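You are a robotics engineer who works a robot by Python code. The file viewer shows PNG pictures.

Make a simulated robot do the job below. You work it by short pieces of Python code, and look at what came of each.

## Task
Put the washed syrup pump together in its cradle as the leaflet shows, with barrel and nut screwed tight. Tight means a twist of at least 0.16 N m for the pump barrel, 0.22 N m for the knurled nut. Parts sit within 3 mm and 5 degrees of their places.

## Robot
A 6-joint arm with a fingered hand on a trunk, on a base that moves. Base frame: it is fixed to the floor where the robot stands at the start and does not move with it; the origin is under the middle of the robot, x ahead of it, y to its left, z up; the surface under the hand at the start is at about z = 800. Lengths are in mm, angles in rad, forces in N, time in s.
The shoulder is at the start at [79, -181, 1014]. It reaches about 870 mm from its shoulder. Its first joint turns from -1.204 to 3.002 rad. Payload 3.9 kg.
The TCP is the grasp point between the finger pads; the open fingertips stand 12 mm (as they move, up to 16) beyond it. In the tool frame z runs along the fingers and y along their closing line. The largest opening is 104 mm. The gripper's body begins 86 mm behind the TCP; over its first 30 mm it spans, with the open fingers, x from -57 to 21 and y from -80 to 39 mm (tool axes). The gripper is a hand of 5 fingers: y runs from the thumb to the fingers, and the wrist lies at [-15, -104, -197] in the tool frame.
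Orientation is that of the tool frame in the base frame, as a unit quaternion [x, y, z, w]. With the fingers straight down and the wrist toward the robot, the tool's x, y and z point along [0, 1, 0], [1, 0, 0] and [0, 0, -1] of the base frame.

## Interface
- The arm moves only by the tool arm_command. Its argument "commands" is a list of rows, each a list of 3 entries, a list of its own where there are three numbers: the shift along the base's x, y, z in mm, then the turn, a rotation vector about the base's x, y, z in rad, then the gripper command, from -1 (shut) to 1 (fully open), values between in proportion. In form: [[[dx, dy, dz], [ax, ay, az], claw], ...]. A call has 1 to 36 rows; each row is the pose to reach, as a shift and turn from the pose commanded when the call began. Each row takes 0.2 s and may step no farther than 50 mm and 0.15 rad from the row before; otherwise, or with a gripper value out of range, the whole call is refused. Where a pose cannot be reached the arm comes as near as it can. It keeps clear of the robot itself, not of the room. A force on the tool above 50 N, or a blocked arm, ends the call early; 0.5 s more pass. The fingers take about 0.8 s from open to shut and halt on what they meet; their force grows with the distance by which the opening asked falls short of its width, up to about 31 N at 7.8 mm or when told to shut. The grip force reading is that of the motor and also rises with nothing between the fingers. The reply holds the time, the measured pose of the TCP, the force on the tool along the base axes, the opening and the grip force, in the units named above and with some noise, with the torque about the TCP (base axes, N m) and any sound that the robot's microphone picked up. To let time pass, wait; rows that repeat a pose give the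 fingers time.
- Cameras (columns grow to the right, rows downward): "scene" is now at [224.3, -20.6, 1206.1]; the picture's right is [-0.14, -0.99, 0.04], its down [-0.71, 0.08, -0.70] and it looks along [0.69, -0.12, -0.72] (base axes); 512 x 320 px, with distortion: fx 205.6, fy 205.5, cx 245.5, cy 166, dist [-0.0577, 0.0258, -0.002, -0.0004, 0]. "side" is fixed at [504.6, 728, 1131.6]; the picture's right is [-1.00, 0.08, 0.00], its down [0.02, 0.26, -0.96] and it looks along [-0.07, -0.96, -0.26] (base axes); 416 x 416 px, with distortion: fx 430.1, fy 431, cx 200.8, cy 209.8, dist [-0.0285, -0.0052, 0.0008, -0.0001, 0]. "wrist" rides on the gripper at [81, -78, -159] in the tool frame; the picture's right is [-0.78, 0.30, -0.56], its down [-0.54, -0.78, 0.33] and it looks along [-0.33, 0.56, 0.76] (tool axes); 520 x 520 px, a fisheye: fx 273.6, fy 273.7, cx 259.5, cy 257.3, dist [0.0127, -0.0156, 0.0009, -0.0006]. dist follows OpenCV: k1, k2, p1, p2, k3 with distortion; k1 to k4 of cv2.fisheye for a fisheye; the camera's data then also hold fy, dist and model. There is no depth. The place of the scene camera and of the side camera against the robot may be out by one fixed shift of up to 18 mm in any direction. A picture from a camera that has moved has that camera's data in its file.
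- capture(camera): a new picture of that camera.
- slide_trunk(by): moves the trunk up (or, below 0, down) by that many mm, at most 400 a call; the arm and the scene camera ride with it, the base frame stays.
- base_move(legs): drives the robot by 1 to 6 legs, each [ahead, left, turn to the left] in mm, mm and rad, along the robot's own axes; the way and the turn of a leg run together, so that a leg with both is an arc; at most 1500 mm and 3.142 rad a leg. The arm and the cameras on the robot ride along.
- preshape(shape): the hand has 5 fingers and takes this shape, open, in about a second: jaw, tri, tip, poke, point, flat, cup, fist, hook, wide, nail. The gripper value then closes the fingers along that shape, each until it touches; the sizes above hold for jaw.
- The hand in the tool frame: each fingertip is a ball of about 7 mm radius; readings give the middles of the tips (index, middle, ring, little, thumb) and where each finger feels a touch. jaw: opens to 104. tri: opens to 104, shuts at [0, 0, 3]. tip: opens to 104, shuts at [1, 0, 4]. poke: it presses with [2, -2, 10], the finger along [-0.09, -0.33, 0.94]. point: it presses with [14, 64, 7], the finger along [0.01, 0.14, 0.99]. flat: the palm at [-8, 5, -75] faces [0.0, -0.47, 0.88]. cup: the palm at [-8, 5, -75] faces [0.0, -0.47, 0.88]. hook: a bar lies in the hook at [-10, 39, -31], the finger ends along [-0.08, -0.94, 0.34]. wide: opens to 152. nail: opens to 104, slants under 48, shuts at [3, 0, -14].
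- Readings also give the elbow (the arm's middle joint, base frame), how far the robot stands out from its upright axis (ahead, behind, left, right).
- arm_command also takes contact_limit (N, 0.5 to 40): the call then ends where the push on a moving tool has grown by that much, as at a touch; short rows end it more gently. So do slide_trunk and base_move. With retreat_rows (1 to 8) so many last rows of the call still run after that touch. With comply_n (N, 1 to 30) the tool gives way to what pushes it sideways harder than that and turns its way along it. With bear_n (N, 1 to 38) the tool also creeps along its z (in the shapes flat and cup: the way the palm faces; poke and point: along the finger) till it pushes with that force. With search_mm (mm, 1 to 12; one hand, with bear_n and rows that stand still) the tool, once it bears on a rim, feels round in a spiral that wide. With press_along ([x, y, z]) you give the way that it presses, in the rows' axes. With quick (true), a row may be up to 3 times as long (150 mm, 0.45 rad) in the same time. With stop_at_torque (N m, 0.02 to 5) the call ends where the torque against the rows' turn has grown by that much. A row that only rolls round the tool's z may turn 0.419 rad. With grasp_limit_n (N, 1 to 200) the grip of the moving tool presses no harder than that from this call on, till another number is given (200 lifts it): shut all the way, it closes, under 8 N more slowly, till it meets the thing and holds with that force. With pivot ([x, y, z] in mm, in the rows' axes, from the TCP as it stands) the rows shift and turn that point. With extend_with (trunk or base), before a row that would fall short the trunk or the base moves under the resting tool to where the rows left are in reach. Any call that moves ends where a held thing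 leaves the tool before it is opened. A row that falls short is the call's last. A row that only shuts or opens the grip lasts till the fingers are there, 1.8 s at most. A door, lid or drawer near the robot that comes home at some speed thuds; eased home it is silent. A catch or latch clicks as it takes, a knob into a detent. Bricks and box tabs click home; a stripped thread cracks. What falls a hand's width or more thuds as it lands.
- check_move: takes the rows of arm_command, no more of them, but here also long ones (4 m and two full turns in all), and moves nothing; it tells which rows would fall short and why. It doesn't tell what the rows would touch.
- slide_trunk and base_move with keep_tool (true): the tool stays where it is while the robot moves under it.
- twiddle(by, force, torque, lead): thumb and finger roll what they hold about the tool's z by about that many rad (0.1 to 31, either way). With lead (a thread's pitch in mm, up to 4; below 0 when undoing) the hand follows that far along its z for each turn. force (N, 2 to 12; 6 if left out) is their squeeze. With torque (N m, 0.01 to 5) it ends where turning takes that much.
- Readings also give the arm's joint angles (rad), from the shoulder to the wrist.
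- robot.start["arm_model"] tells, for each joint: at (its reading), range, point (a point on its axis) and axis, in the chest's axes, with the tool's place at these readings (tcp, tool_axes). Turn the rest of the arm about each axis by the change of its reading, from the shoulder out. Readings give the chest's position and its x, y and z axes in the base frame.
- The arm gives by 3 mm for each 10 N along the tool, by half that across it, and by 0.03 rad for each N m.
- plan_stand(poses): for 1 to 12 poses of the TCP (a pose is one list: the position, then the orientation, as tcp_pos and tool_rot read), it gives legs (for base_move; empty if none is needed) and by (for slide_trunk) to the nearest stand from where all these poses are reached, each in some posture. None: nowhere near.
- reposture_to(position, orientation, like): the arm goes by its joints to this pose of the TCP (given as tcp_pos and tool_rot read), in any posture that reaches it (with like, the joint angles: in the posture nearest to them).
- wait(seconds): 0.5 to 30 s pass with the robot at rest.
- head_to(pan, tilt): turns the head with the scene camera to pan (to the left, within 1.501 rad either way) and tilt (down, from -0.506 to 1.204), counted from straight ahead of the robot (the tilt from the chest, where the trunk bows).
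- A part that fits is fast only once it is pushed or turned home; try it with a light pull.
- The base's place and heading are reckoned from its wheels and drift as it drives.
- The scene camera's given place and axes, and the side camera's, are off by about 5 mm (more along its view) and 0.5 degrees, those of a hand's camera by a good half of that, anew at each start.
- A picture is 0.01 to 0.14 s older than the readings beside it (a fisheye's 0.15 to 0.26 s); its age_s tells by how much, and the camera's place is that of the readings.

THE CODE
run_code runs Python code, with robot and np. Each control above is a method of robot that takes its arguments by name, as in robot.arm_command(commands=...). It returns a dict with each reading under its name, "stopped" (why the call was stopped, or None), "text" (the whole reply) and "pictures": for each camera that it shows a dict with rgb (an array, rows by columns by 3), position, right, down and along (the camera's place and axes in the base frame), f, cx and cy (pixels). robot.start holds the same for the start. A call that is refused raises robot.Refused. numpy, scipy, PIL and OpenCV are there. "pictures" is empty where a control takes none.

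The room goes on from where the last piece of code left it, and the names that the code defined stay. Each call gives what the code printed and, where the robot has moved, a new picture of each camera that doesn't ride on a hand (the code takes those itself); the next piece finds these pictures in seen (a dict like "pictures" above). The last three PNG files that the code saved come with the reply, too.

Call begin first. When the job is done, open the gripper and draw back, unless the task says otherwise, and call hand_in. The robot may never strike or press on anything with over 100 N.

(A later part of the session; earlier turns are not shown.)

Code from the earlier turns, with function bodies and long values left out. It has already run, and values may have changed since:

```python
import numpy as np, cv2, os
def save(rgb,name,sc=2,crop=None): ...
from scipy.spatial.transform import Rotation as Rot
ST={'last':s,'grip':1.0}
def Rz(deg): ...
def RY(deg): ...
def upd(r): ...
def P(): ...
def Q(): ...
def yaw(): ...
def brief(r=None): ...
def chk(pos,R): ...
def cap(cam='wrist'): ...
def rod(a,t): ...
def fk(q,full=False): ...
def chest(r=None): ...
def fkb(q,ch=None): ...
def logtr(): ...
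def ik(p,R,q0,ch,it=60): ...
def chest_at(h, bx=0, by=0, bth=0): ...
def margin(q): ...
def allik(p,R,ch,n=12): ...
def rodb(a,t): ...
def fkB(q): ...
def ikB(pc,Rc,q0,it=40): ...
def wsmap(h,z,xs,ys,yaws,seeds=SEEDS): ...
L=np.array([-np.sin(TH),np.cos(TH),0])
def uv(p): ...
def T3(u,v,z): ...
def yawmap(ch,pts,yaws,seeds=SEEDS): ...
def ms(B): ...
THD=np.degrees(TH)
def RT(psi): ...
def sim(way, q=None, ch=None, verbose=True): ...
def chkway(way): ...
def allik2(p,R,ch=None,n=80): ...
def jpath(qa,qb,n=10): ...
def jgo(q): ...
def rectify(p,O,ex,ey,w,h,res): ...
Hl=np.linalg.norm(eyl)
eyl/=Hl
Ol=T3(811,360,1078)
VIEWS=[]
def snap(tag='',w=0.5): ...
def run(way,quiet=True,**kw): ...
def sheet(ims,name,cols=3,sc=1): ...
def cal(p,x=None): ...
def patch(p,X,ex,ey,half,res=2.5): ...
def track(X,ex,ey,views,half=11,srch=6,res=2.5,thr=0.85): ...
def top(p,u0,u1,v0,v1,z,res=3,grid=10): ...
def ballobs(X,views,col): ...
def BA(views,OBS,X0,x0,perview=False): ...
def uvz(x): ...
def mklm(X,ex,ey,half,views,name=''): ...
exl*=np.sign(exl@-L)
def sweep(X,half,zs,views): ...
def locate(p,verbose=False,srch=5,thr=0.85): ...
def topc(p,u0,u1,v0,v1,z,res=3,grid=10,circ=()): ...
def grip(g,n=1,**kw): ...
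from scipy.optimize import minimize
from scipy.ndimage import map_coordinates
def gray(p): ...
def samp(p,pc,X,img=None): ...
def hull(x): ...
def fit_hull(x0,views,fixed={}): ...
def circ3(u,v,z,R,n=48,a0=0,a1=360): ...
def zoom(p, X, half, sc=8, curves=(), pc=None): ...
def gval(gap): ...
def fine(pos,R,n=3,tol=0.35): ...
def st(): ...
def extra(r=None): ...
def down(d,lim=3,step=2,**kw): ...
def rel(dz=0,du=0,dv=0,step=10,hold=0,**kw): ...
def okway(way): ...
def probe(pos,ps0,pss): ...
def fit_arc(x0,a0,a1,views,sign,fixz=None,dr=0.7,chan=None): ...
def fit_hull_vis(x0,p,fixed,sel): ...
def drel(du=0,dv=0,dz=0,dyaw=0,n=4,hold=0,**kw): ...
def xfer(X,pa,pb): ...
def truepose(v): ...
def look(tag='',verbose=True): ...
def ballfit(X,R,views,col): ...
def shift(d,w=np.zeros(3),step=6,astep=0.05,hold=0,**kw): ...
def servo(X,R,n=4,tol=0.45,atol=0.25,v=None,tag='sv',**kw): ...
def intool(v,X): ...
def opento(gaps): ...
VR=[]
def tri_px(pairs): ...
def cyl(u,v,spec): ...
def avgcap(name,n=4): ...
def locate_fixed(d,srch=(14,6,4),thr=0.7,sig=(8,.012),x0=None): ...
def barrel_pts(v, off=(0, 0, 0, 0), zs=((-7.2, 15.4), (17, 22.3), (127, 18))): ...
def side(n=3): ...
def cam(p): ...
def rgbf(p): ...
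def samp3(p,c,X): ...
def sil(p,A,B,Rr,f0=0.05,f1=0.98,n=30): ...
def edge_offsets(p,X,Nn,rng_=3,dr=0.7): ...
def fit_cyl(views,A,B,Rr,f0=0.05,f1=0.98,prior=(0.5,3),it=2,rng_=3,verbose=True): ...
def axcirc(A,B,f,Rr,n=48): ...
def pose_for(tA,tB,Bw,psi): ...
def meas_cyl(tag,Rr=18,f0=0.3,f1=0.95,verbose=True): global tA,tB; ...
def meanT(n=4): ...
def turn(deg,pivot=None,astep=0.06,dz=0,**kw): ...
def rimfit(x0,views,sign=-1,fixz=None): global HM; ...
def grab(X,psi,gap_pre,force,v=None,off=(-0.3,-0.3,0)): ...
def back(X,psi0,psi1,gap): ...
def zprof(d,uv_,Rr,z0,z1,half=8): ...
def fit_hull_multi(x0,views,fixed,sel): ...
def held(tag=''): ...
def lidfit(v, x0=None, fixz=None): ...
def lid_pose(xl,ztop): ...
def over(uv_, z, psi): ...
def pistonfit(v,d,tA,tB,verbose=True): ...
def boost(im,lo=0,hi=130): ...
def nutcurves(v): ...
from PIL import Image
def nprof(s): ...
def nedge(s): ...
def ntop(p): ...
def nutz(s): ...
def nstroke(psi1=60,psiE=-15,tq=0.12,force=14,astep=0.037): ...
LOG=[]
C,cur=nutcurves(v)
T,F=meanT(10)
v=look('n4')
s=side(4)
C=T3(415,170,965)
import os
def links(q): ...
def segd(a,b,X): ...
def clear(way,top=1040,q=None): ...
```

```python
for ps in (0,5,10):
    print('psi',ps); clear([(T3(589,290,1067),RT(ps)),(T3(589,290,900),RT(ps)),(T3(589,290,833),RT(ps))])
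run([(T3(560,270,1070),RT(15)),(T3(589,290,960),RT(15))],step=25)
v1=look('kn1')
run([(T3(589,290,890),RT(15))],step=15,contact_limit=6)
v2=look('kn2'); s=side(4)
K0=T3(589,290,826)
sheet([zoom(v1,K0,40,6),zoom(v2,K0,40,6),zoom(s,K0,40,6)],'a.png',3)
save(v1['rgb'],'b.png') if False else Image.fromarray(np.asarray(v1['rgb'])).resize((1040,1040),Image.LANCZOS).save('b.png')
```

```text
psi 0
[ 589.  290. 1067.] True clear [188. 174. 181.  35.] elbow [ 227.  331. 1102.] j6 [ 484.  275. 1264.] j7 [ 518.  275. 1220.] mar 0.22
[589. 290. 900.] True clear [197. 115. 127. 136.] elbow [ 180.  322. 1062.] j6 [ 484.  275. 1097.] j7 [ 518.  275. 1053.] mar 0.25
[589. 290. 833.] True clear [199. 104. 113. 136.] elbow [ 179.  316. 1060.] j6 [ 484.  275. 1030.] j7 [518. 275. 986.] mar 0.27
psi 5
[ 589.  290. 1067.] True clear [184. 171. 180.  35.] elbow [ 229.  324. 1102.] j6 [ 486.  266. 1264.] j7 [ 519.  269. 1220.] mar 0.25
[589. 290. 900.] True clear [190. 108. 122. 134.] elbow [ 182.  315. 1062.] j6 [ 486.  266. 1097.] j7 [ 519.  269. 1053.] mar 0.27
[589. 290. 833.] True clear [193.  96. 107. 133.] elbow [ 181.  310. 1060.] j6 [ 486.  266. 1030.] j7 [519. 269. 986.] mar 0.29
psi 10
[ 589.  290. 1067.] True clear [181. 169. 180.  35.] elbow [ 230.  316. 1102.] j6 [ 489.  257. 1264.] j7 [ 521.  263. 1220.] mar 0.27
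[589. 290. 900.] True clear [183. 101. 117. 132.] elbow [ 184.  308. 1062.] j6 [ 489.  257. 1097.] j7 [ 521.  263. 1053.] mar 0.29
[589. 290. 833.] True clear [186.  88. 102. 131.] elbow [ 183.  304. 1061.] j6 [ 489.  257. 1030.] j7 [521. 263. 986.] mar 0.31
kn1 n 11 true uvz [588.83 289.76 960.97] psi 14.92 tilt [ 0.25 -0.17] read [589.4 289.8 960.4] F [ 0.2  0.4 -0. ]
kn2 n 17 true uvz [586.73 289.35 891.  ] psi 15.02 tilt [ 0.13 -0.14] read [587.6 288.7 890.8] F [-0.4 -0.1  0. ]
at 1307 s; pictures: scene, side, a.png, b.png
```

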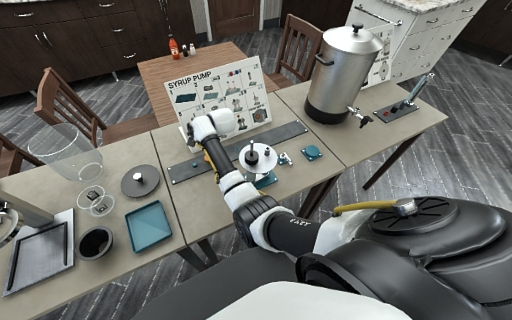

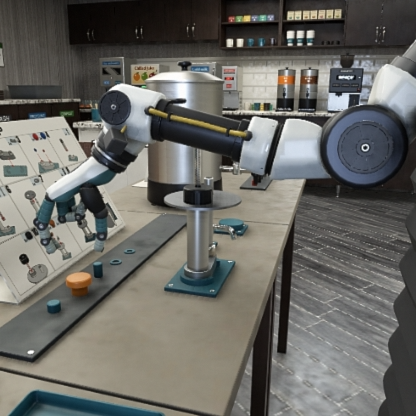

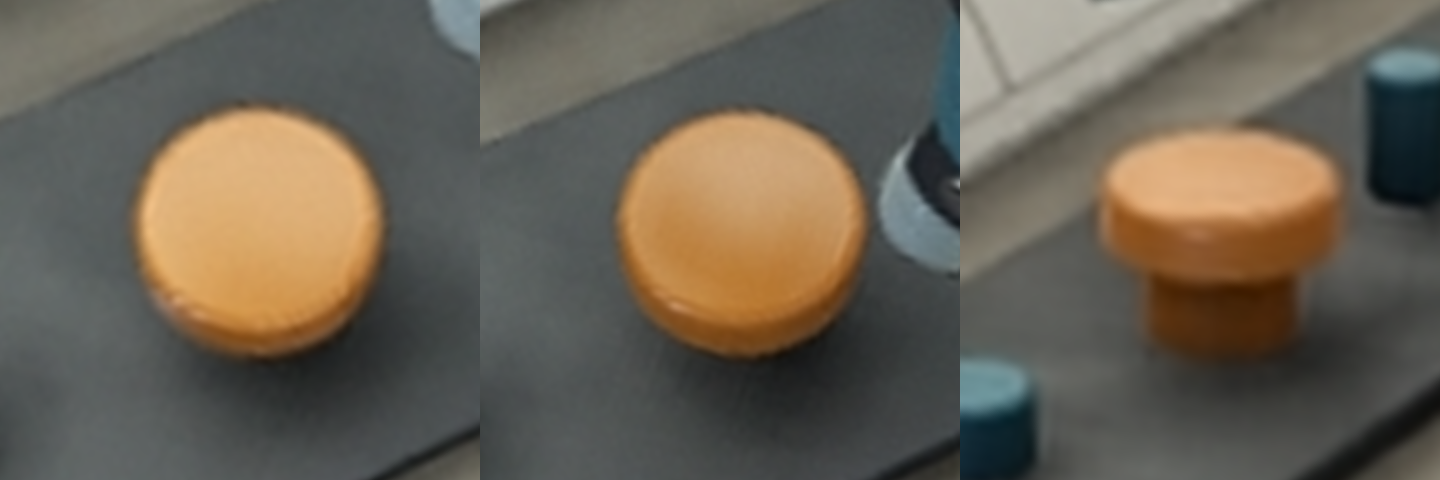

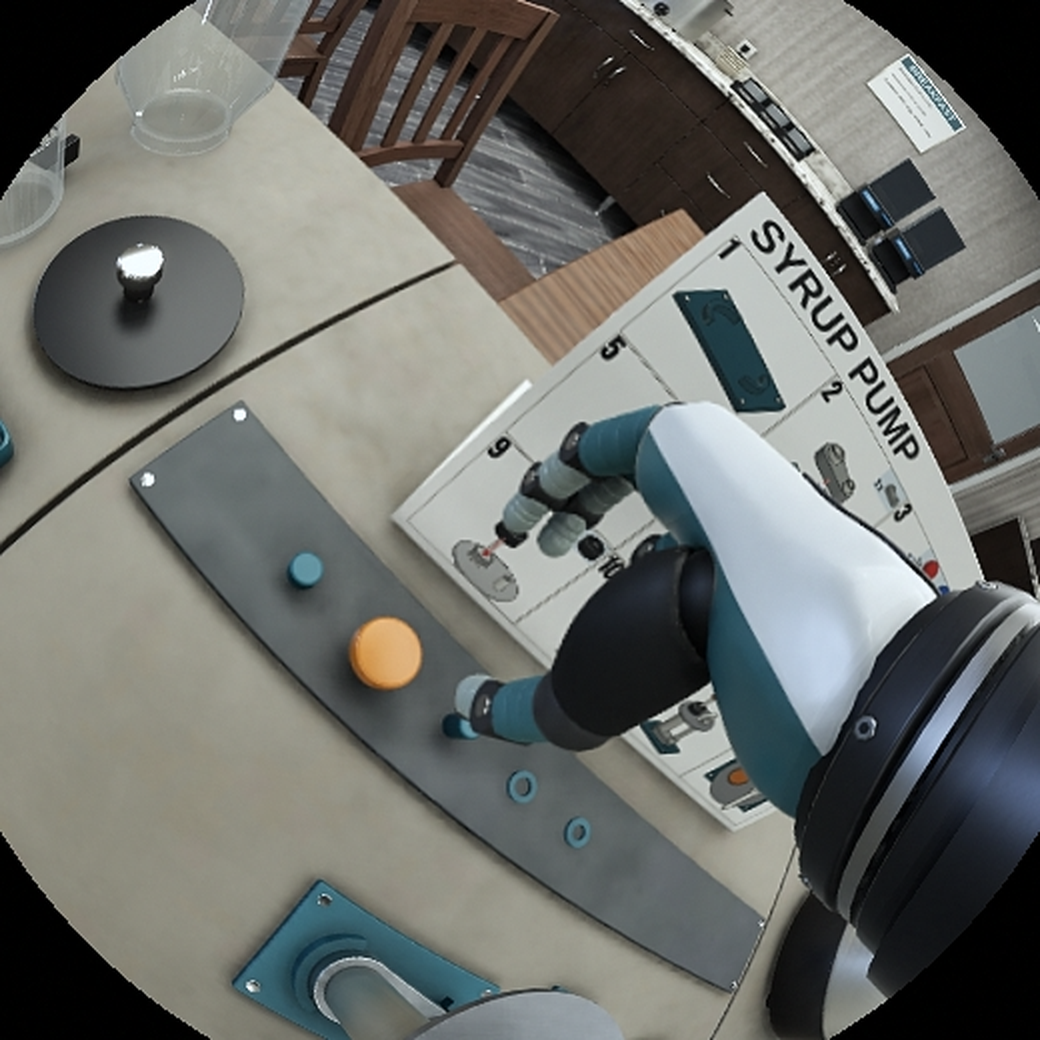

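```python
from scipy.spatial import ConvexHull
def orange_edge(p,X,half=32,sc=8):
    pc=cam(p); o=pc['position']; d=X-o; d/=np.linalg.norm(d); ex=np.cross(d,[0,0,1.]); ex/=np.linalg.norm(ex); ey=np.cross(d,ex)
    im=rectify(pc,X-ex*half-ey*half,ex,ey,2*half,2*half,sc).astype(float)
    return im,o,d,ex,ey
def knobfit(views,x0,X,half=32,sc=8,fix=None,verbose=True):
    data=[]
    for p in views:
        im,o,d,ex,ey=orange_edge(p,X,half,sc); g=cv2.GaussianBlur(im[...,0]-im[...,2],(0,0),1.5); data.append((g,o,d,ex,ey))
    def outline(x,o,d,ex,ey):
        u,v_,zt,R,hh=x
        pts=np.vstack([circ3(u,v_,zt,R-1.2,72)[0],circ3(u,v_,zt-1.2,R,72)[0],circ3(u,v_,zt-hh+1.2,R,72)[0],circ3(u,v_,zt-hh,R-1.2,72)[0]])
        c=o+(pts-o)*(((X-o)@d)/((pts-o)@d))[:,None]; xy=np.c_[(c-X)@ex,(c-X)@ey]
        a=np.radians(np.arange(0,360,5)); n=np.c_[np.cos(a),np.sin(a)]; return xy[(xy@n.T).argmax(0)],n
    def f(x):
        tot=0
        for g,o,d,ex,ey in data:
            e,n=outline(x,o,d,ex,ey); sm=lambda q: map_coordinates(g,[(q[:,1]+half)*sc-.5,(q[:,0]+half)*sc-.5],order=1,mode='nearest')
            tot+=np.clip(sm(e-0.8*n)-sm(e+0.8*n),-20,120).sum()
        return -tot
    o=minimize(f,np.array(x0,float),method='Powell',options=dict(xtol=0.02,direc=np.eye(5)*0.5)); return o.x
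KN=knobfit([v1,v2,s],[589.5,287,838,20,12],T3(589,288,830)); print(KN.round(2))
cur=cyl(KN[0],KN[1],[(KN[2],KN[3]),(KN[2]-KN[4],KN[3]),(810,12.5)])
sheet([zoom(x,T3(*KN[:2],826),40,6,cur) for x in (v1,v2,s)],'a.png',3)
# leaflet last panels from a stored view
best=[(i,p['tag']) for i,p in enumerate(VIEWS) if p['tag']=='n3']; print(best)
p=VIEWS[best[1][0]]
print(Ol,exl,eyl,Hl)
```

```text
[586.59 287.49 837.39  19.85  11.33]
[(283, 'n3'), (286, 'n3'), (291, 'n3'), (307, 'n3'), (321, 'n3'), (329, 'n3'), (332, 'n3'), (333, 'n3')]
[ 884.281   73.265 1078.   ] [-0.317 -0.949  0.   ] [-0.436  0.152 -0.887] 309.9580616793181
at 1307 s; pictures: a.png
```

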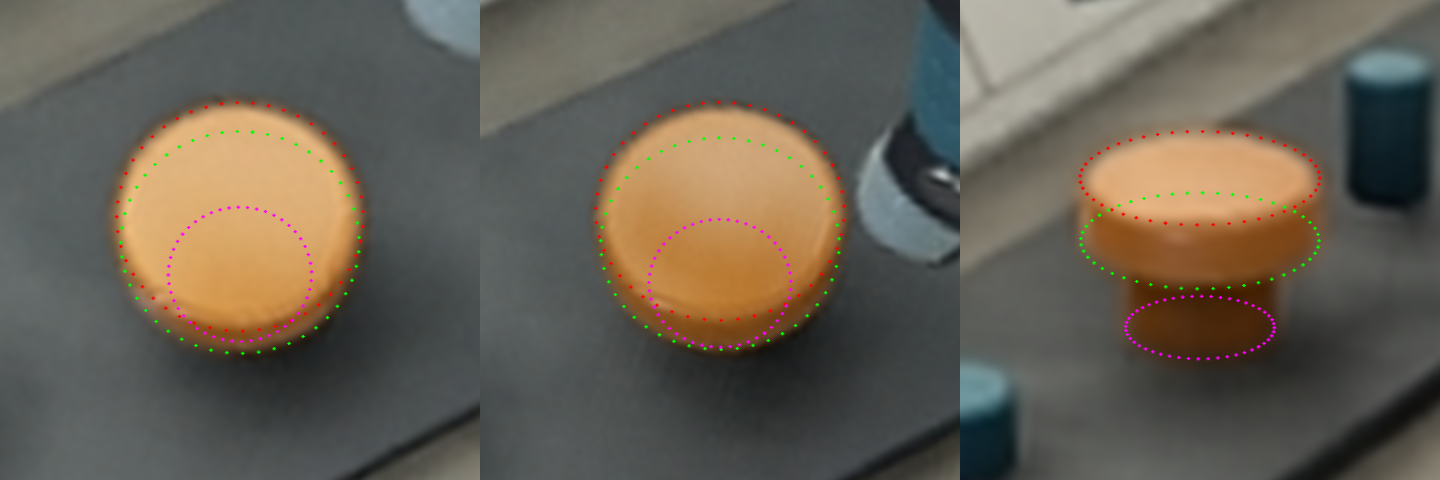

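```python
out=[]
for i in (283,307,321):
    p=VIEWS[i]; out.append(rectify(cam(p),Ol+eyl*205+exl*(-5),exl,eyl,410,110,3.5))
out.append(rectify(cam(VIEWS[333]),Ol+eyl*205+exl*(-5),exl,eyl,410,110,3.5))
sheet(out[1:],'a.png',1)
print([(i,p['tag'],uvz(p['tcp']).round(0)) for i,p in enumerate(VIEWS[:20])])
```

```text
[(0, 'B', array([ 610.,  -28., 1004.])), (1, '500,20,1010,-10', array([ 499.,   21., 1011.])), (2, '450,20,980,20', array([451.,  19., 980.])), (3, '430,60,900,0', array([428.,  58., 900.])), (4, '430,100,900,-35', array([432., 102., 900.])), (5, '430,130,900,-70', array([430., 129., 900.])), (6, '450,150,960,-30', array([451., 152., 962.])), (7, '450,170,960,10', array([449., 169., 958.])), (8, '450,170,900,40', array([450., 170., 901.])), (9, '450,200,900,75', array([450., 199., 899.])), (10, '480,180,1000,60', array([482., 180., 998.])), (11, '520,170,1000,20', array([ 520.,  169., 1000.])), (12, '470,230,960,40', array([468., 230., 961.])), (13, '450,270,900,30', array([449., 272., 900.])), (14, '450,290,860,60', array([453., 289., 861.])), (15, '450,330,900,85', array([449., 329., 899.])), (16, '480,300,1000,50', array([ 479.,  300., 1000.])), (17, 'h', array([448., 345., 853.])), (18, 'g', array([447., 346., 834.])), (19, 'g2', array([449., 345., 846.]))]
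at 1307 s; pictures: a.png
```

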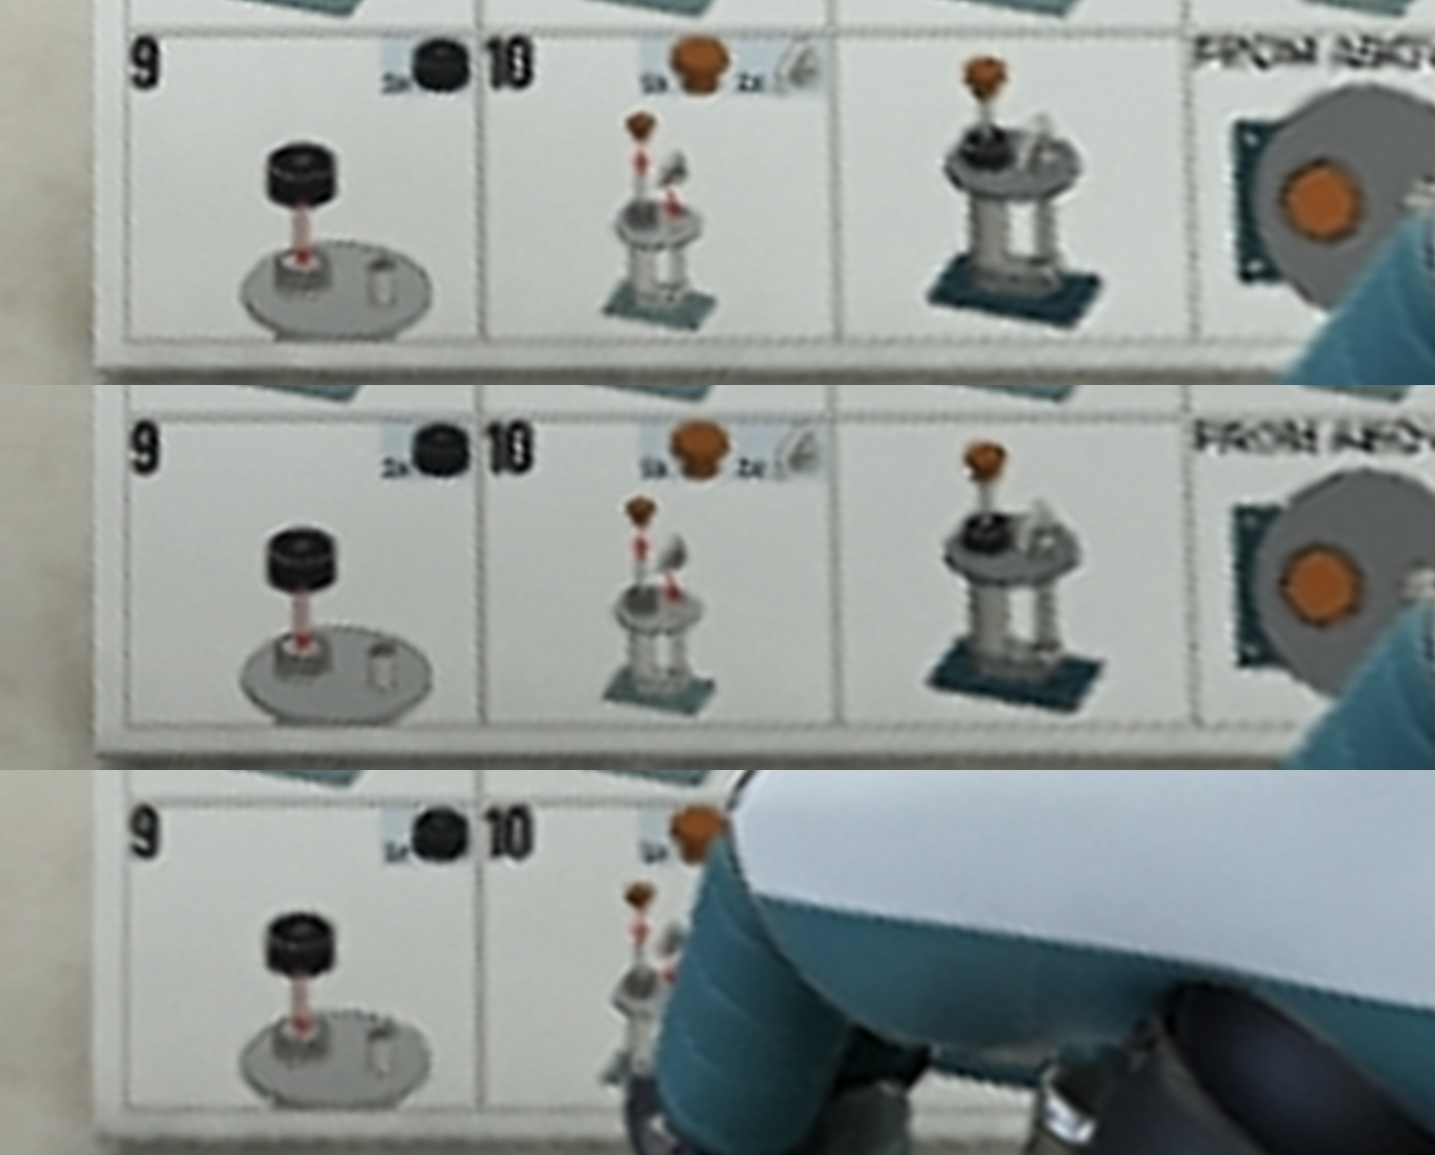

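```python
print([(i,p['tag'],uvz(p['tcp']).round(0),p.get('nlm')) for i,p in enumerate(VR)])
S0_=T3(425,10,845)
sheet([zoom(p,S0_,60,4) for p in VR[:8]]+[zoom(VIEWS[i],S0_,60,4) for i in (1,2,3,4)],'a.png',4)
out=[rectify(cam(VIEWS[i]),Ol+eyl*205+exl*(295),exl,eyl,140,110,5) for i in (0,1,2,11)]
sheet(out,'b.png',2)
```

```text
[(0, '440,60,930,0', array([440.,  60., 930.]), 48), (1, '440,-20,920,-10', array([439., -21., 920.]), 30), (2, '440,-80,930,-35', array([441., -77., 931.]), 12), (3, '450,-110,930,-5', array([ 450., -111.,  930.]), 22), (4, '480,-110,1000,-45', array([ 479., -108.,  998.]), 9), (5, '540,-120,1000,-15', array([ 542., -119., 1001.]), 27), (6, '578,-130,1000,-20', array([ 579., -133.,  999.]), 19), (7, '540,-60,1010,10', array([ 538.,  -59., 1010.]), 50)]
at 1307 s; pictures: a.png, b.png
```

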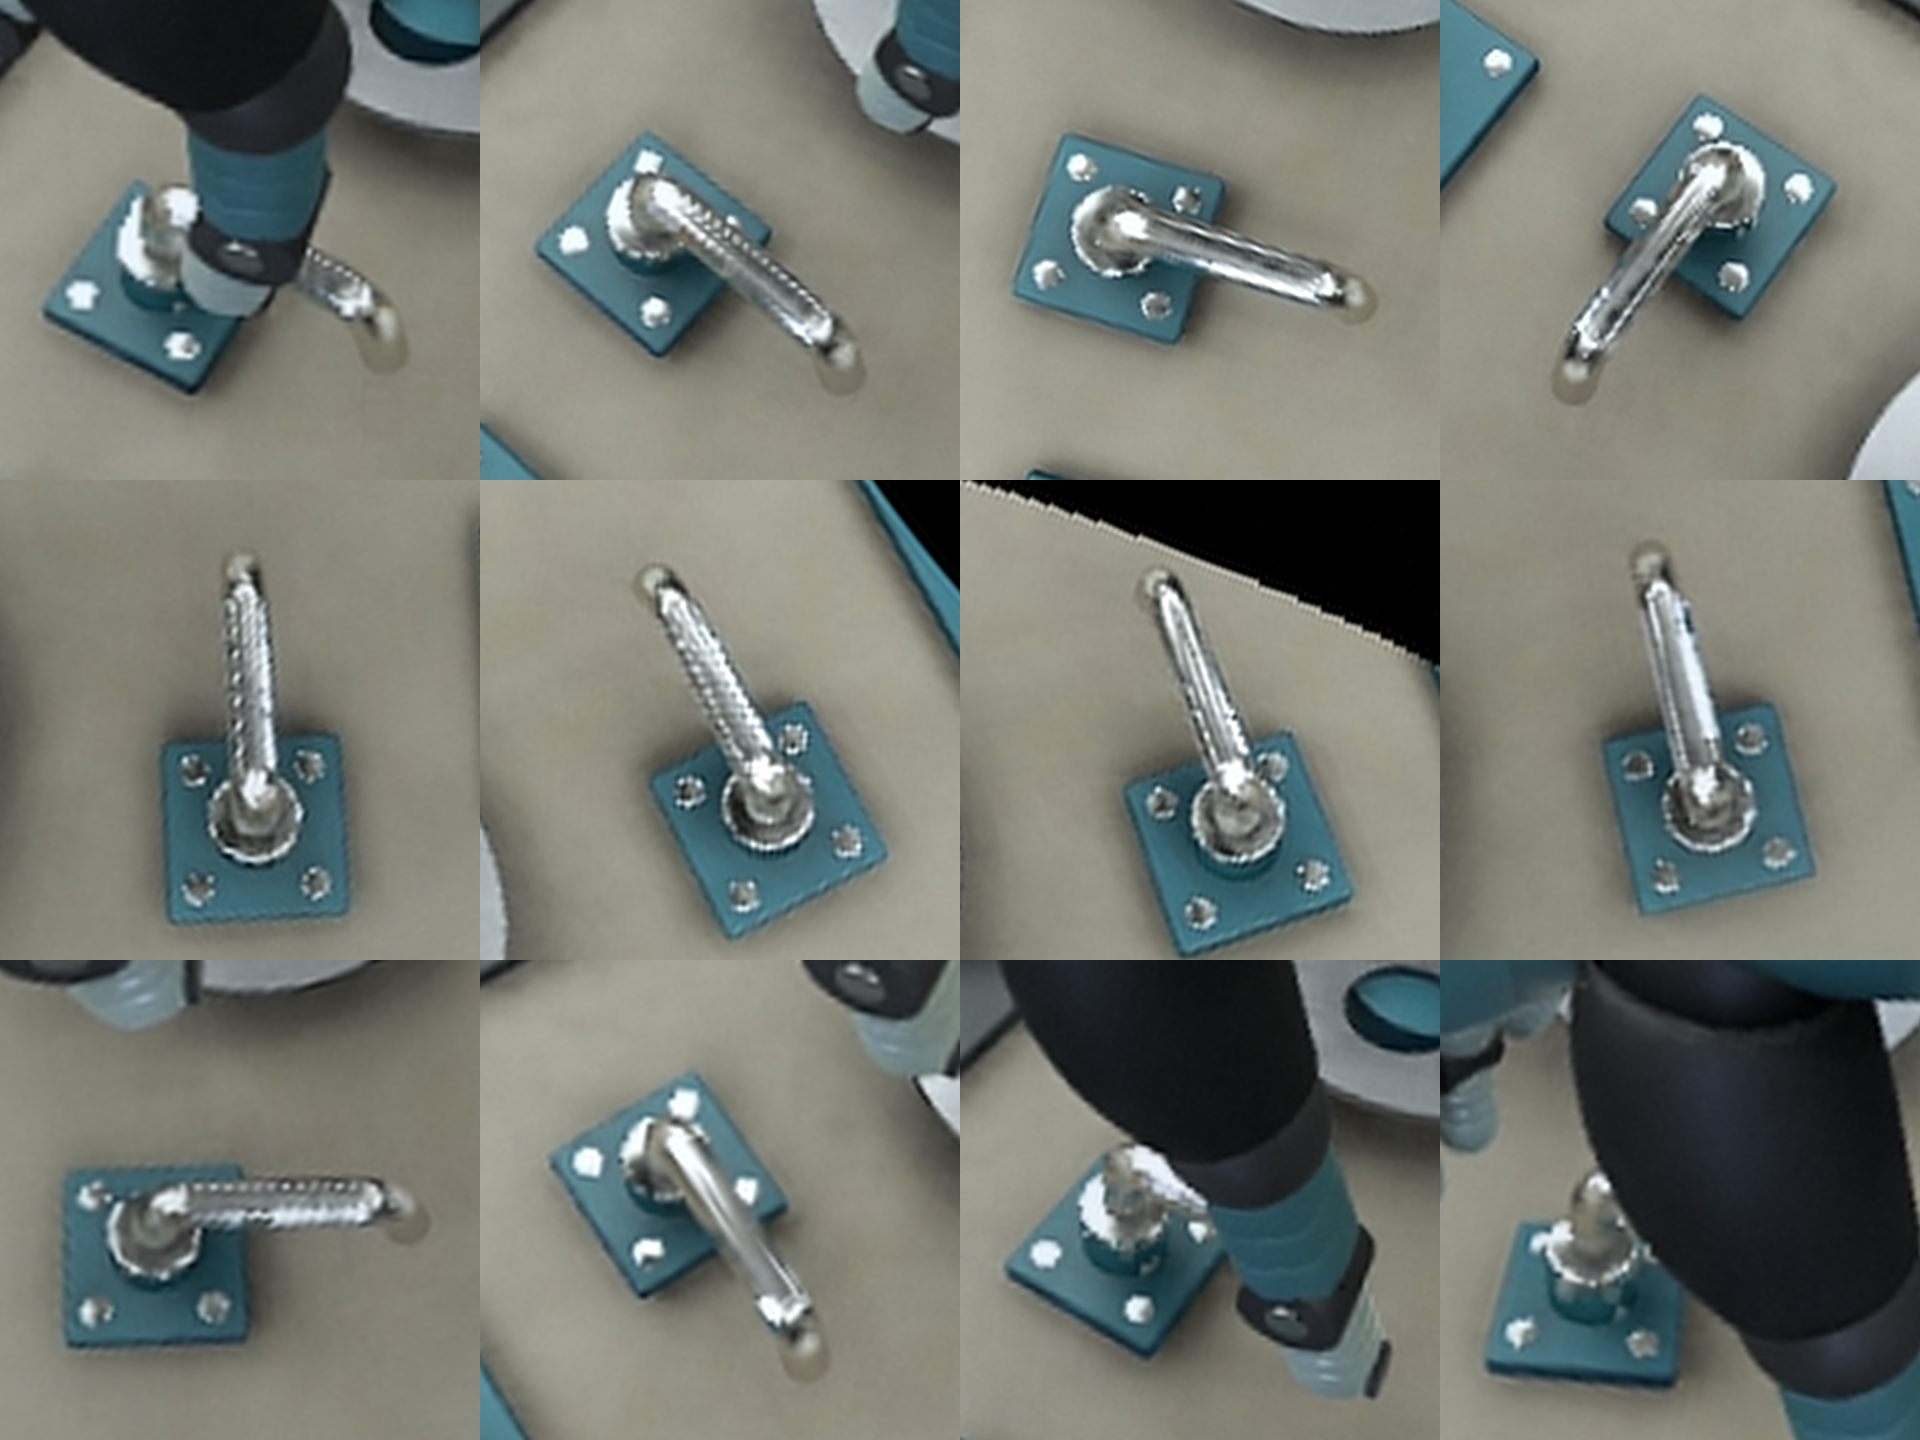

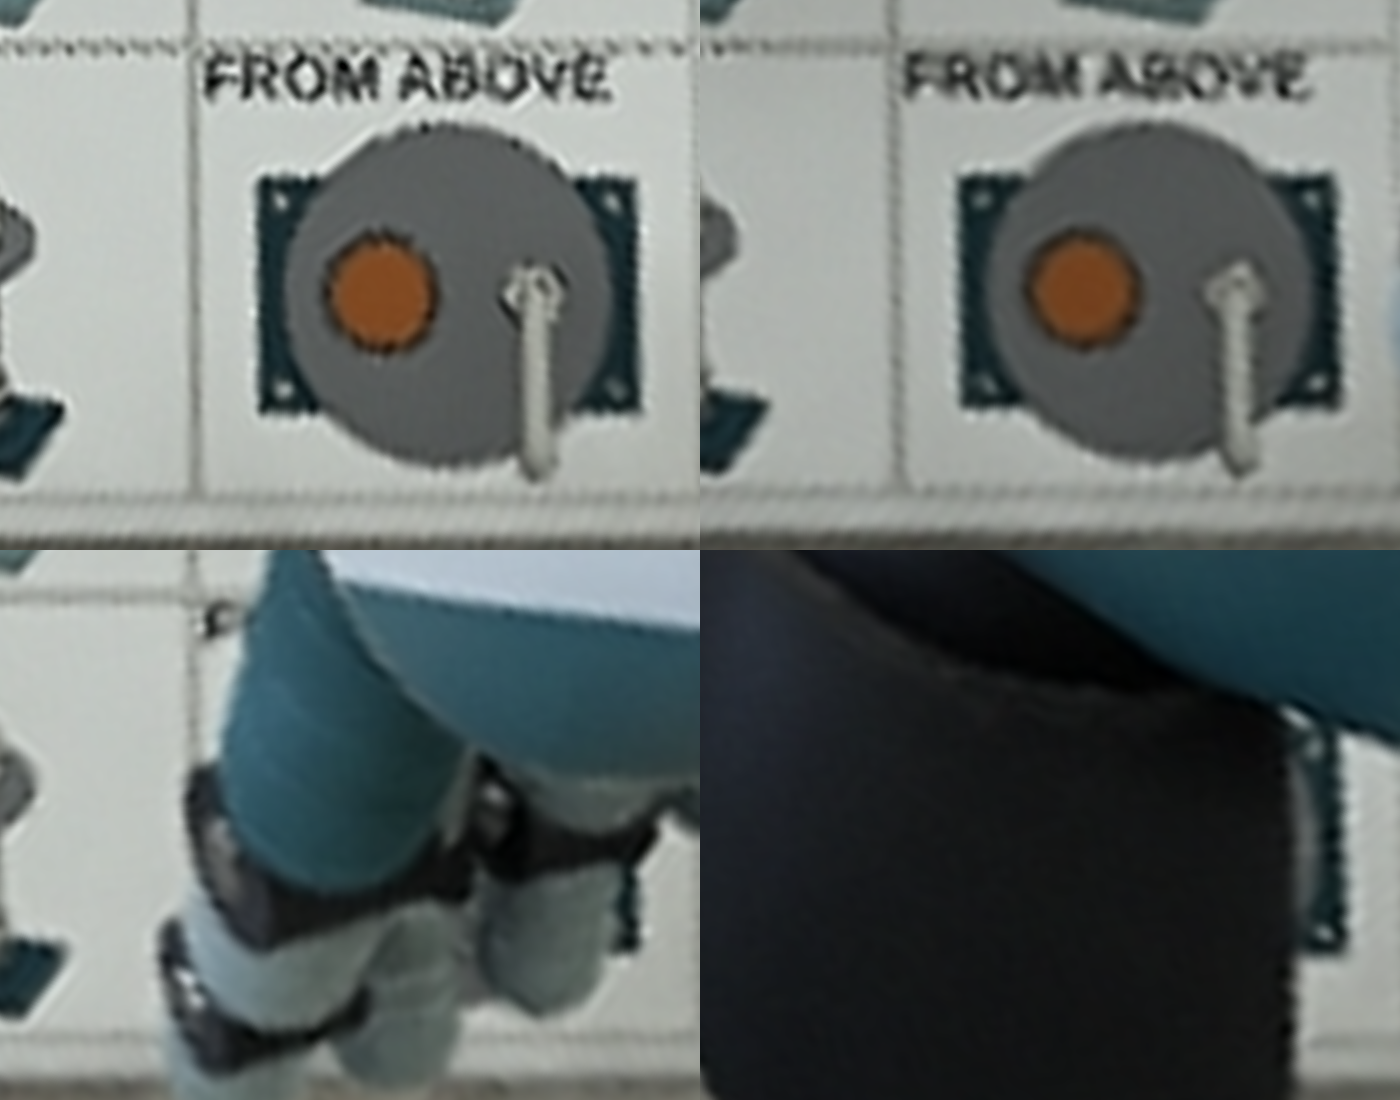

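```python
def zray(p,X,half,sc,px,py):
    pc=cam(p) if p['model']=='fisheye' else p; o=pc['position']; d=X-o; d/=np.linalg.norm(d); ex=np.cross(d,[0,0,1.]); ex/=np.linalg.norm(ex); ey=np.cross(d,ex)
    hx,hy=(half,half) if np.isscalar(half) else half
    Y=X+ex*((px+.5)/sc-hx)+ey*((py+.5)/sc-hy); r=Y-o; return o,r/np.linalg.norm(r)
def ztri(rays):
    A_=sum(np.eye(3)-np.outer(r,r) for o,r in rays); b_=sum((np.eye(3)-np.outer(r,r))@o for o,r in rays); X=np.linalg.solve(A_,b_)
    return uvz(X).round(2),np.round([np.linalg.norm(np.cross(X-o,r)) for o,r in rays],1)
vsS=VR[1:8]+[VIEWS[1]]
print(ztri([zray(p,S0_,60,4,*q) for p,q in zip(vsS,[(168,220),(157,230),(280,187),(256,340),(288,330),(278,338),(270,326),(154,278)])]))
print(ztri([zray(p,S0_,60,4,*q) for p,q in zip(vsS,[(360,372),(396,300),(134,385),(241,92),(174,102),(197,107),(210,82),(408,262)])]))
x=rimfit([448,9,832,11.5],vsS,sign=1); print(x)
S1_=T3(425,9,835)
sheet([zoom(p,S1_,50,7,cyl(x[0],x[1],[(x[2],x[3])])) for p in (VR[1],VR[3],VIEWS[1],VIEWS[4],VR[0],VR[6])],'a.png',3)
print([(i,p['tag'],uvz(p['tcp']).round(0)) for i,p in enumerate(VIEWS) if p['tcp']@L<60 and i>20][:40])
```

```text
(array([448.05,  11.84, 824.24]), array([0.4, 0.8, 0.1, 0.6, 0.9, 0.9, 0.1, 0.6]))
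(array([381.6 ,  14.31, 830.46]), array([0.7, 0.6, 1. , 1. , 0.7, 1.1, 0.7, 0.5]))
[447.643  11.683 827.348  12.224]
[(67, '440,-20,920,-10', array([439., -21., 920.])), (68, '440,-80,930,-35', array([441., -77., 931.])), (69, '450,-110,930,-5', array([ 450., -111.,  930.])), (70, '480,-110,1000,-45', array([ 479., -108.,  998.])), (71, '540,-120,1000,-15', array([ 542., -119., 1001.])), (72, '578,-130,1000,-20', array([ 579., -133.,  999.])), (73, '540,-60,1010,10', array([ 538.,  -59., 1010.])), (74, 'sv', array([ 573., -137.,  991.])), (75, 'sv', array([ 577., -138.,  962.])), (76, 'sv', array([ 575., -138.,  962.])), (77, 'sv', array([ 575., -138.,  937.])), (78, 'sv', array([ 576., -137.,  937.])), (79, 'sv', array([ 573., -137.,  937.])), (80, 'sv', array([ 576., -137.,  937.])), (81, 'sv', array([ 575., -139.,  937.])), (82, 'sv', array([ 575., -139.,  937.])), (83, 'sv', array([ 575., -140.,  936.])), (84, 'sv', array([ 575., -137.,  937.])), (85, 'bar_g', array([ 576., -139.,  937.])), (86, 'bar_l', array([ 574., -138., 1002.])), (189, 'sv', array([ 415., -117.,  878.])), (190, 'sv', array([ 415., -119.,  848.])), (191, 'sv', array([ 414., -119.,  848.])), (192, 'sv', array([ 414., -118.,  818.])), (193, 'sv', array([ 414., -118.,  817.])), (194, 'sv', array([ 413., -117.,  816.])), (195, 'lid_g', array([ 413., -118.,  817.])), (196, 'lid_l', array([ 413., -117.,  825.])), (197, 'lid_w', array([ 413., -117.,  825.])), (198, 'lid_w', array([ 413., -117.,  825.])), (199, 'lid_w', array([ 413., -117.,  825.])), (226, 'p1', array([560., -49., 984.])), (227, 'p2', array([501., -59., 901.])), (228, 'sv', array([576., -70., 979.])), (229, 'sv', array([574., -68., 948.])), (230, 'sv', array([574., -70., 919.])), (231, 'sv', array([576., -70., 919.])), (232, 'sv', array([575.,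 -69., 919.])), (233, 'sv', array([576., -70., 918.])), (234, 'pl_g', array([576., -70., 918.]))]
at 1307 s; pictures: none, as the robot has not moved
```

```python
print(os.getcwd())
sheet([zoom(p,S1_,50,5,cyl(x[0],x[1],[(x[2],x[3])])) for p in (VR[1],VR[3],VIEWS[1],VIEWS[4],VR[0],VR[6],VIEWS[227],VIEWS[190],VIEWS[333])],'c.png',3)
```

```text
/workdir/runs/start0
at 1307 s; pictures: c.png
```

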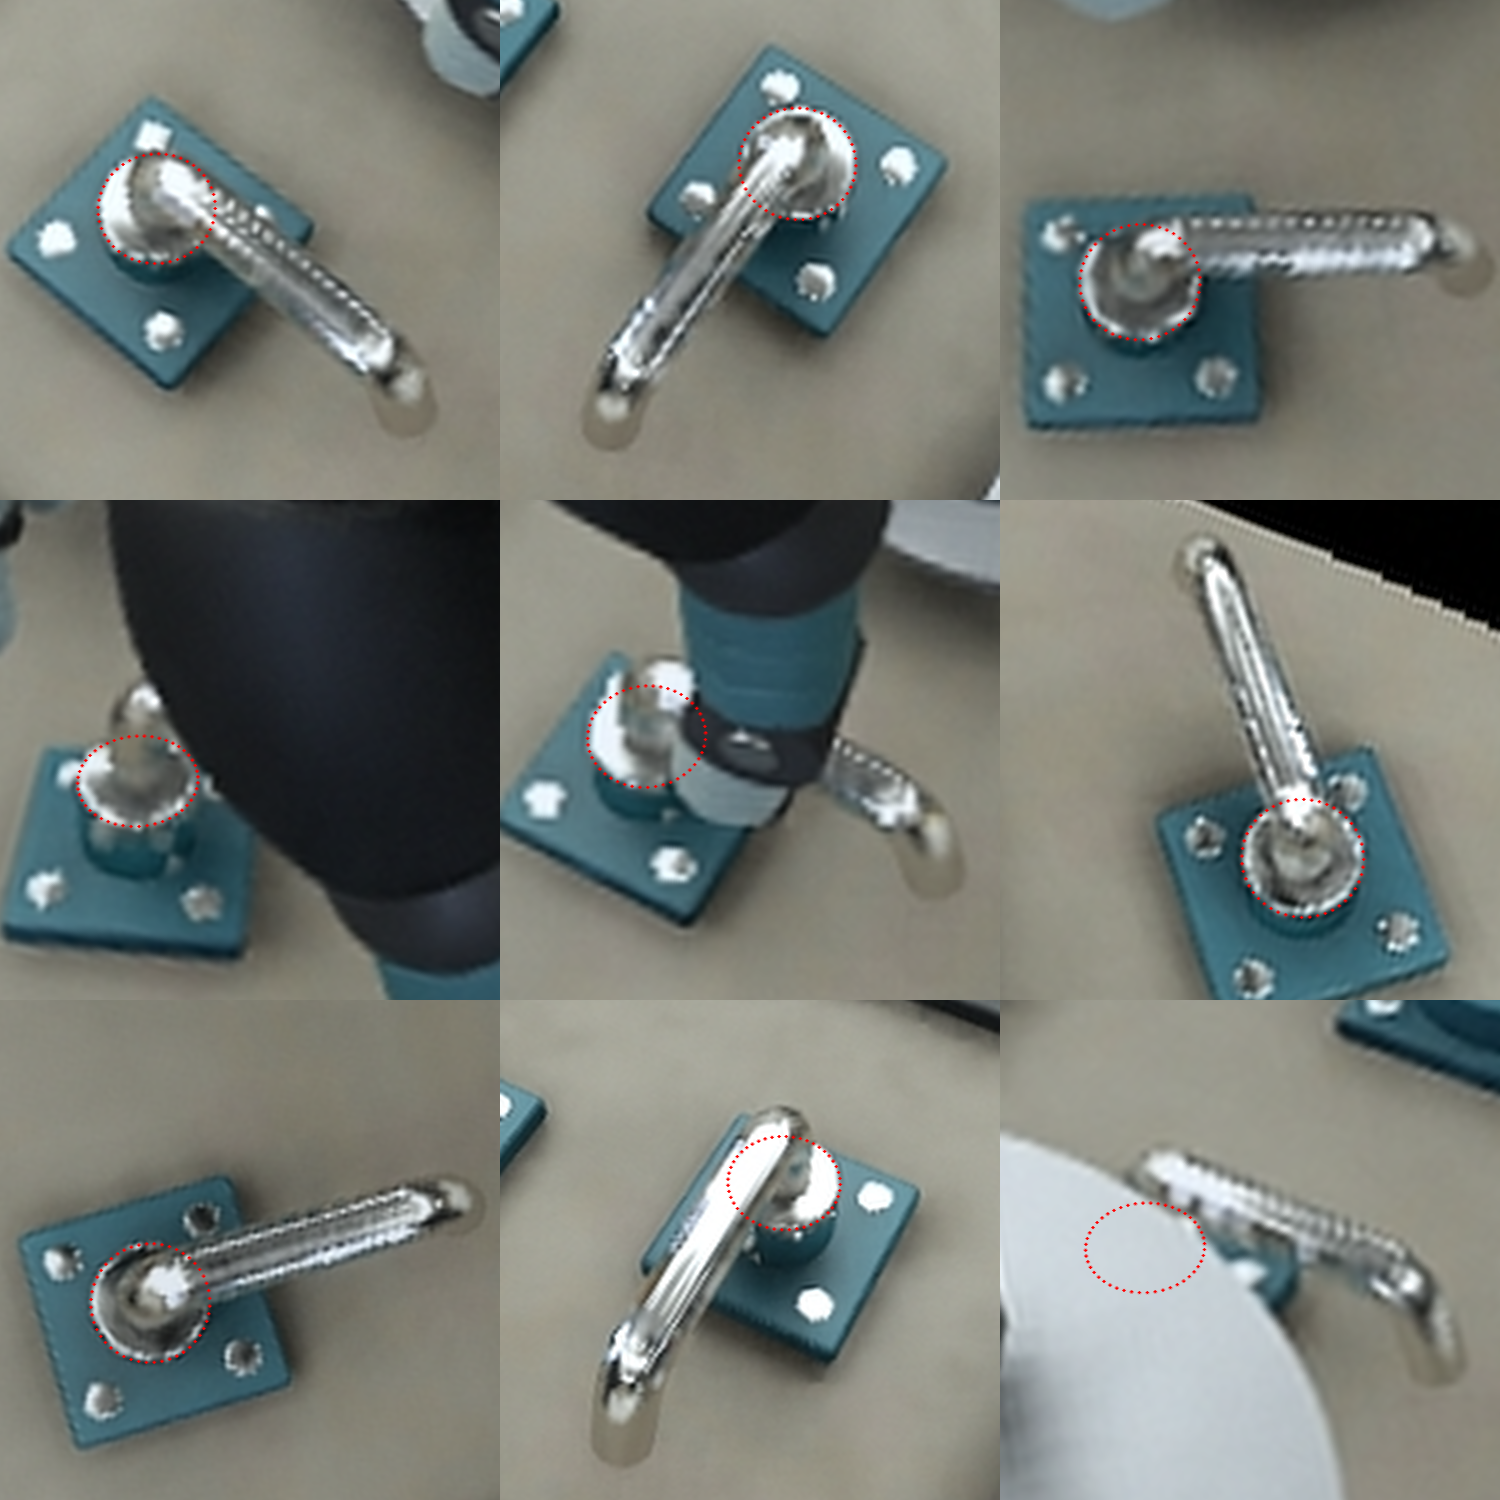

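```python
SPO=np.array([447.7,11.7])
for ps in (50,60,70):
    print('psi',ps)
    way=[(T3(587,289,1075),RT(15)),(T3(540,100,1075),RT(15)),(T3(500,12,1000),RT(30)),(T3(*SPO,900),RT(ps)),(T3(*SPO,821),RT(ps)),(T3(*SPO,880),RT(ps)),(T3(*SPO,1005),RT(ps)),(T3(412.6,124.5,1005),RT(ps)),(T3(412.6,124.5,970),RT(ps)),(T3(412.6,124.5,1060),RT(ps))]
    clear(way); sim(way); print(okway(way))
```

```text
psi 50
[ 587.  289. 1075.] True clear [177. 100. 120. 131.] elbow [ 234.  307. 1105.] j6 [ 490.  247. 1272.] j7 [ 522.  256. 1228.] mar 0.30
[ 540.  100. 1075.] True clear [149. 147. 207. 144.] elbow [ 182.  120. 1108.] j6 [ 443.   58. 1272.] j7 [ 475.   67. 1228.] mar 0.39
[ 500.   12. 1000.] True clear [212. 206. 228. 155.] elbow [ 126.   48. 1130.] j6 [ 417.  -53. 1197.] j7 [ 446.  -37. 1153.] mar 0.61
[448.  12. 900.] True clear [279. 255. 237. 180.] elbow [ 104.   51. 1114.] j6 [ 392.  -78. 1097.] j7 [ 413.  -53. 1053.] mar 0.63
[448.  12. 821.] True clear [250. 233. 237. 189.] elbow [ 132.   82. 1101.] j6 [ 392.  -78. 1018.] j7 [413. -53. 974.] mar 0.71
[448.  12. 880.] True clear [260. 239. 237. 189.] elbow [ 109.   59. 1109.] j6 [ 392.  -78. 1077.] j7 [ 413.  -53. 1033.] mar 0.64
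[ 448.   12. 1005.] True clear [286. 255. 237. 176.] elbow [  93.   15. 1154.] j6 [ 392.  -78. 1202.] j7 [ 413.  -53. 1158.] mar 0.53
[ 413.  125. 1005.] True clear [328. 229. 176.  60.] elbow [  49.   20. 1129.] j6 [ 357.   35. 1202.] j7 [ 378.   60. 1158.] mar 0.54
[413. 125. 970.] True clear [317. 205. 154.  60.] elbow [  46.   37. 1109.] j6 [ 357.   35. 1167.] j7 [ 378.   60. 1123.] mar 0.60
[ 413.  125. 1060.] True clear [324. 220. 168.  60.] elbow [  57.   -2. 1163.] j6 [ 357.   35. 1257.] j7 [ 378.   60. 1213.] mar 0.48
ok q [ 0.714 -0.1    1.568  0.062 -1.65  -0.202] min margin 0.30
ok q [ 0.588  0.486  1.678  0.648 -1.614 -0.158] min margin 0.32
ok q [ 0.445  0.751  1.468  1.079 -1.394 -0.57 ] min margin 0.45
ok q [ 0.337  0.74   1.294  1.265 -1.382 -1.084] min margin 0.63
ok q [ 0.421  0.619  0.985  1.186 -1.297 -1.319] min margin 0.64
ok q [ 0.349  0.709  1.231  1.243 -1.363 -1.136] min margin 0.64
ok q [ 0.353  0.904  1.517  1.395 -1.475 -0.864] min margin 0.53
ok q [ 0.12   0.879  1.971  1.288 -1.374 -0.523] min margin 0.54
ok q [ 0.095  0.802  1.917  1.224 -1.362 -0.595] min margin 0.57
ok q [ 0.185  0.992  2.031  1.394 -1.397 -0.426] min margin 0.48
every row is in reach
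psi 60
[ 587.  289. 1075.] True clear [177. 100. 120. 131.] elbow [ 234.  307. 1105.] j6 [ 490.  247. 1272.] j7 [ 522.  256. 1228.] mar 0.30
[ 540.  100. 1075.] True clear [149. 147. 207. 144.] elbow [ 182.  120. 1108.] j6 [ 443.   58. 1272.] j7 [ 475.   67. 1228.] mar 0.39
[ 500.   12. 1000.] True clear [212. 206. 228. 155.] elbow [ 126.   48. 1130.] j6 [ 417.  -53. 1197.] j7 [ 446.  -37. 1153.] mar 0.61
[448.  12. 900.] True clear [267. 250. 242. 180.] elbow [ 129.   60. 1120.] j6 [ 408.  -86. 1097.] j7 [ 425.  -58. 1053.] mar 0.49
[448.  12. 821.] True clear [229. 221. 242. 189.] elbow [ 165.   89. 1117.] j6 [ 408.  -86. 1018.] j7 [425. -57. 974.] mar 0.60
[448.  12. 880.] True clear [240. 229. 242. 189.] elbow [ 134.   67. 1116.] j6 [ 408.  -86. 1077.] j7 [ 425.  -58. 1033.] mar 0.52
[ 448.   12. 1005.] True clear [268. 250. 243. 176.] elbow [ 117.   26. 1152.] j6 [ 408.  -86. 1202.] j7 [ 425.  -58. 1158.] mar 0.38
[ 413.  125. 1005.] True clear [312. 230. 177.  60.] elbow [  66.   28. 1125.] j6 [ 373.   27. 1202.] j7 [ 390.   55. 1158.] mar 0.51
[413. 125. 970.] True clear [302. 207. 156.  60.] elbow [  63.   43. 1107.] j6 [ 373.   27. 1167.] j7 [ 390.   55. 1123.] mar 0.53
[ 413.  125. 1060.] True clear [309. 222. 169.  60.] elbow [  75.    9. 1153.] j6 [ 373.   27. 1257.] j7 [ 390.   55. 1213.] mar 0.48
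ok q [ 0.714 -0.1    1.568  0.062 -1.65  -0.202] min margin 0.30
ok q [ 0.588  0.486  1.678  0.648 -1.614 -0.158] min margin 0.32
ok q [ 0.445  0.751  1.468  1.079 -1.394 -0.57 ] min margin 0.45
ok q [ 0.438  0.706  1.172  1.258 -1.515 -1.289] min margin 0.49
ok q [ 0.553  0.593  0.797  1.152 -1.409 -1.552] min margin 0.51
ok q [ 0.452  0.678  1.102  1.232 -1.492 -1.344] min margin 0.52
ok q [ 0.452  0.851  1.414  1.395 -1.623 -1.057] min margin 0.38
ok q [ 0.195  0.841  1.898  1.365 -1.493 -0.715] min margin 0.42
ok q [ 0.166  0.775  1.845  1.301 -1.476 -0.786] min margin 0.52
ok q [ 0.265  0.934  1.956  1.465 -1.528 -0.616] min margin 0.48
every row is in reach
psi 70
[ 587.  289. 1075.] True clear [177. 100. 120. 131.] elbow [ 234.  307. 1105.] j6 [ 490.  247. 1272.] j7 [ 522.  256. 1228.] mar 0.30
[ 540.  100. 1075.] True clear [149. 147. 207. 144.] elbow [ 182.  120. 1108.] j6 [ 443.   58. 1272.] j7 [ 475.   67. 1228.] mar 0.39
[ 500.   12. 1000.] True clear [212. 206. 228. 155.] elbow [ 126.   48. 1130.] j6 [ 417.  -53. 1197.] j7 [ 446.  -37. 1153.] mar 0.61
[448.  12. 900.] True clear [247. 239. 246. 180.] elbow [ 156.   70. 1128.] j6 [ 426.  -92. 1097.] j7 [ 437.  -60. 1053.] mar 0.37
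[448.  12. 821.] False clear [199. 198. 245. 189.] elbow [ 223.  101. 1165.] j6 [ 426.  -91. 1018.] j7 [437. -60. 975.] mar 0.33
[448.  12. 880.] True clear [217. 213. 246. 189.] elbow [ 163.   77. 1127.] j6 [ 426.  -92. 1077.] j7 [ 437.  -60. 1033.] mar 0.39
[ 448.   12. 1005.] True clear [248. 239. 246. 176.] elbow [ 141.   38. 1153.] j6 [ 426.  -92. 1202.] j7 [ 437.  -60. 1158.] mar 0.24
[ 413.  125. 1005.] True clear [293. 229. 178.  60.] elbow [  86.   39. 1119.] j6 [ 391.   21. 1202.] j7 [ 402.   52. 1158.] mar 0.37
[413. 125. 970.] True clear [284. 207. 157.  60.] elbow [  82.   53. 1104.] j6 [ 391.   21. 1167.] j7 [ 402.   52. 1123.] mar 0.40
[ 413.  125. 1060.] True clear [291. 221. 170.  60.] elbow [  95.   22. 1144.] j6 [ 391.   21. 1257.] j7 [ 402.   52. 1213.] mar 0.33
ok q [ 0.714 -0.1    1.568  0.062 -1.65  -0.202] min margin 0.30
ok q [ 0.588  0.486  1.678  0.648 -1.614 -0.158] min margin 0.32
ok q [ 0.445  0.751  1.468  1.079 -1.394 -0.57 ] min margin 0.45
ok q [ 0.547  0.666  1.034  1.209 -1.641 -1.493] min margin 0.37
FAIL q [ 0.825  0.549  0.364  1.017 -1.456 -1.892] min margin 0.33
FAIL q [ 0.568  0.639  0.95   1.176 -1.613 -1.555] min margin 0.39
FAIL q [ 0.551  0.795  1.306  1.362 -1.77  -1.243] min margin 0.24
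FAIL q [ 0.273  0.792  1.822  1.406 -1.632 -0.89 ] min margin 0.27
FAIL q [ 0.242  0.735  1.769  1.342 -1.609 -0.962] min margin 0.39
FAIL q [ 0.346  0.869  1.879  1.504 -1.675 -0.786] min margin 0.33
every row is in reach
at 1307 s; pictures: scene, side
```

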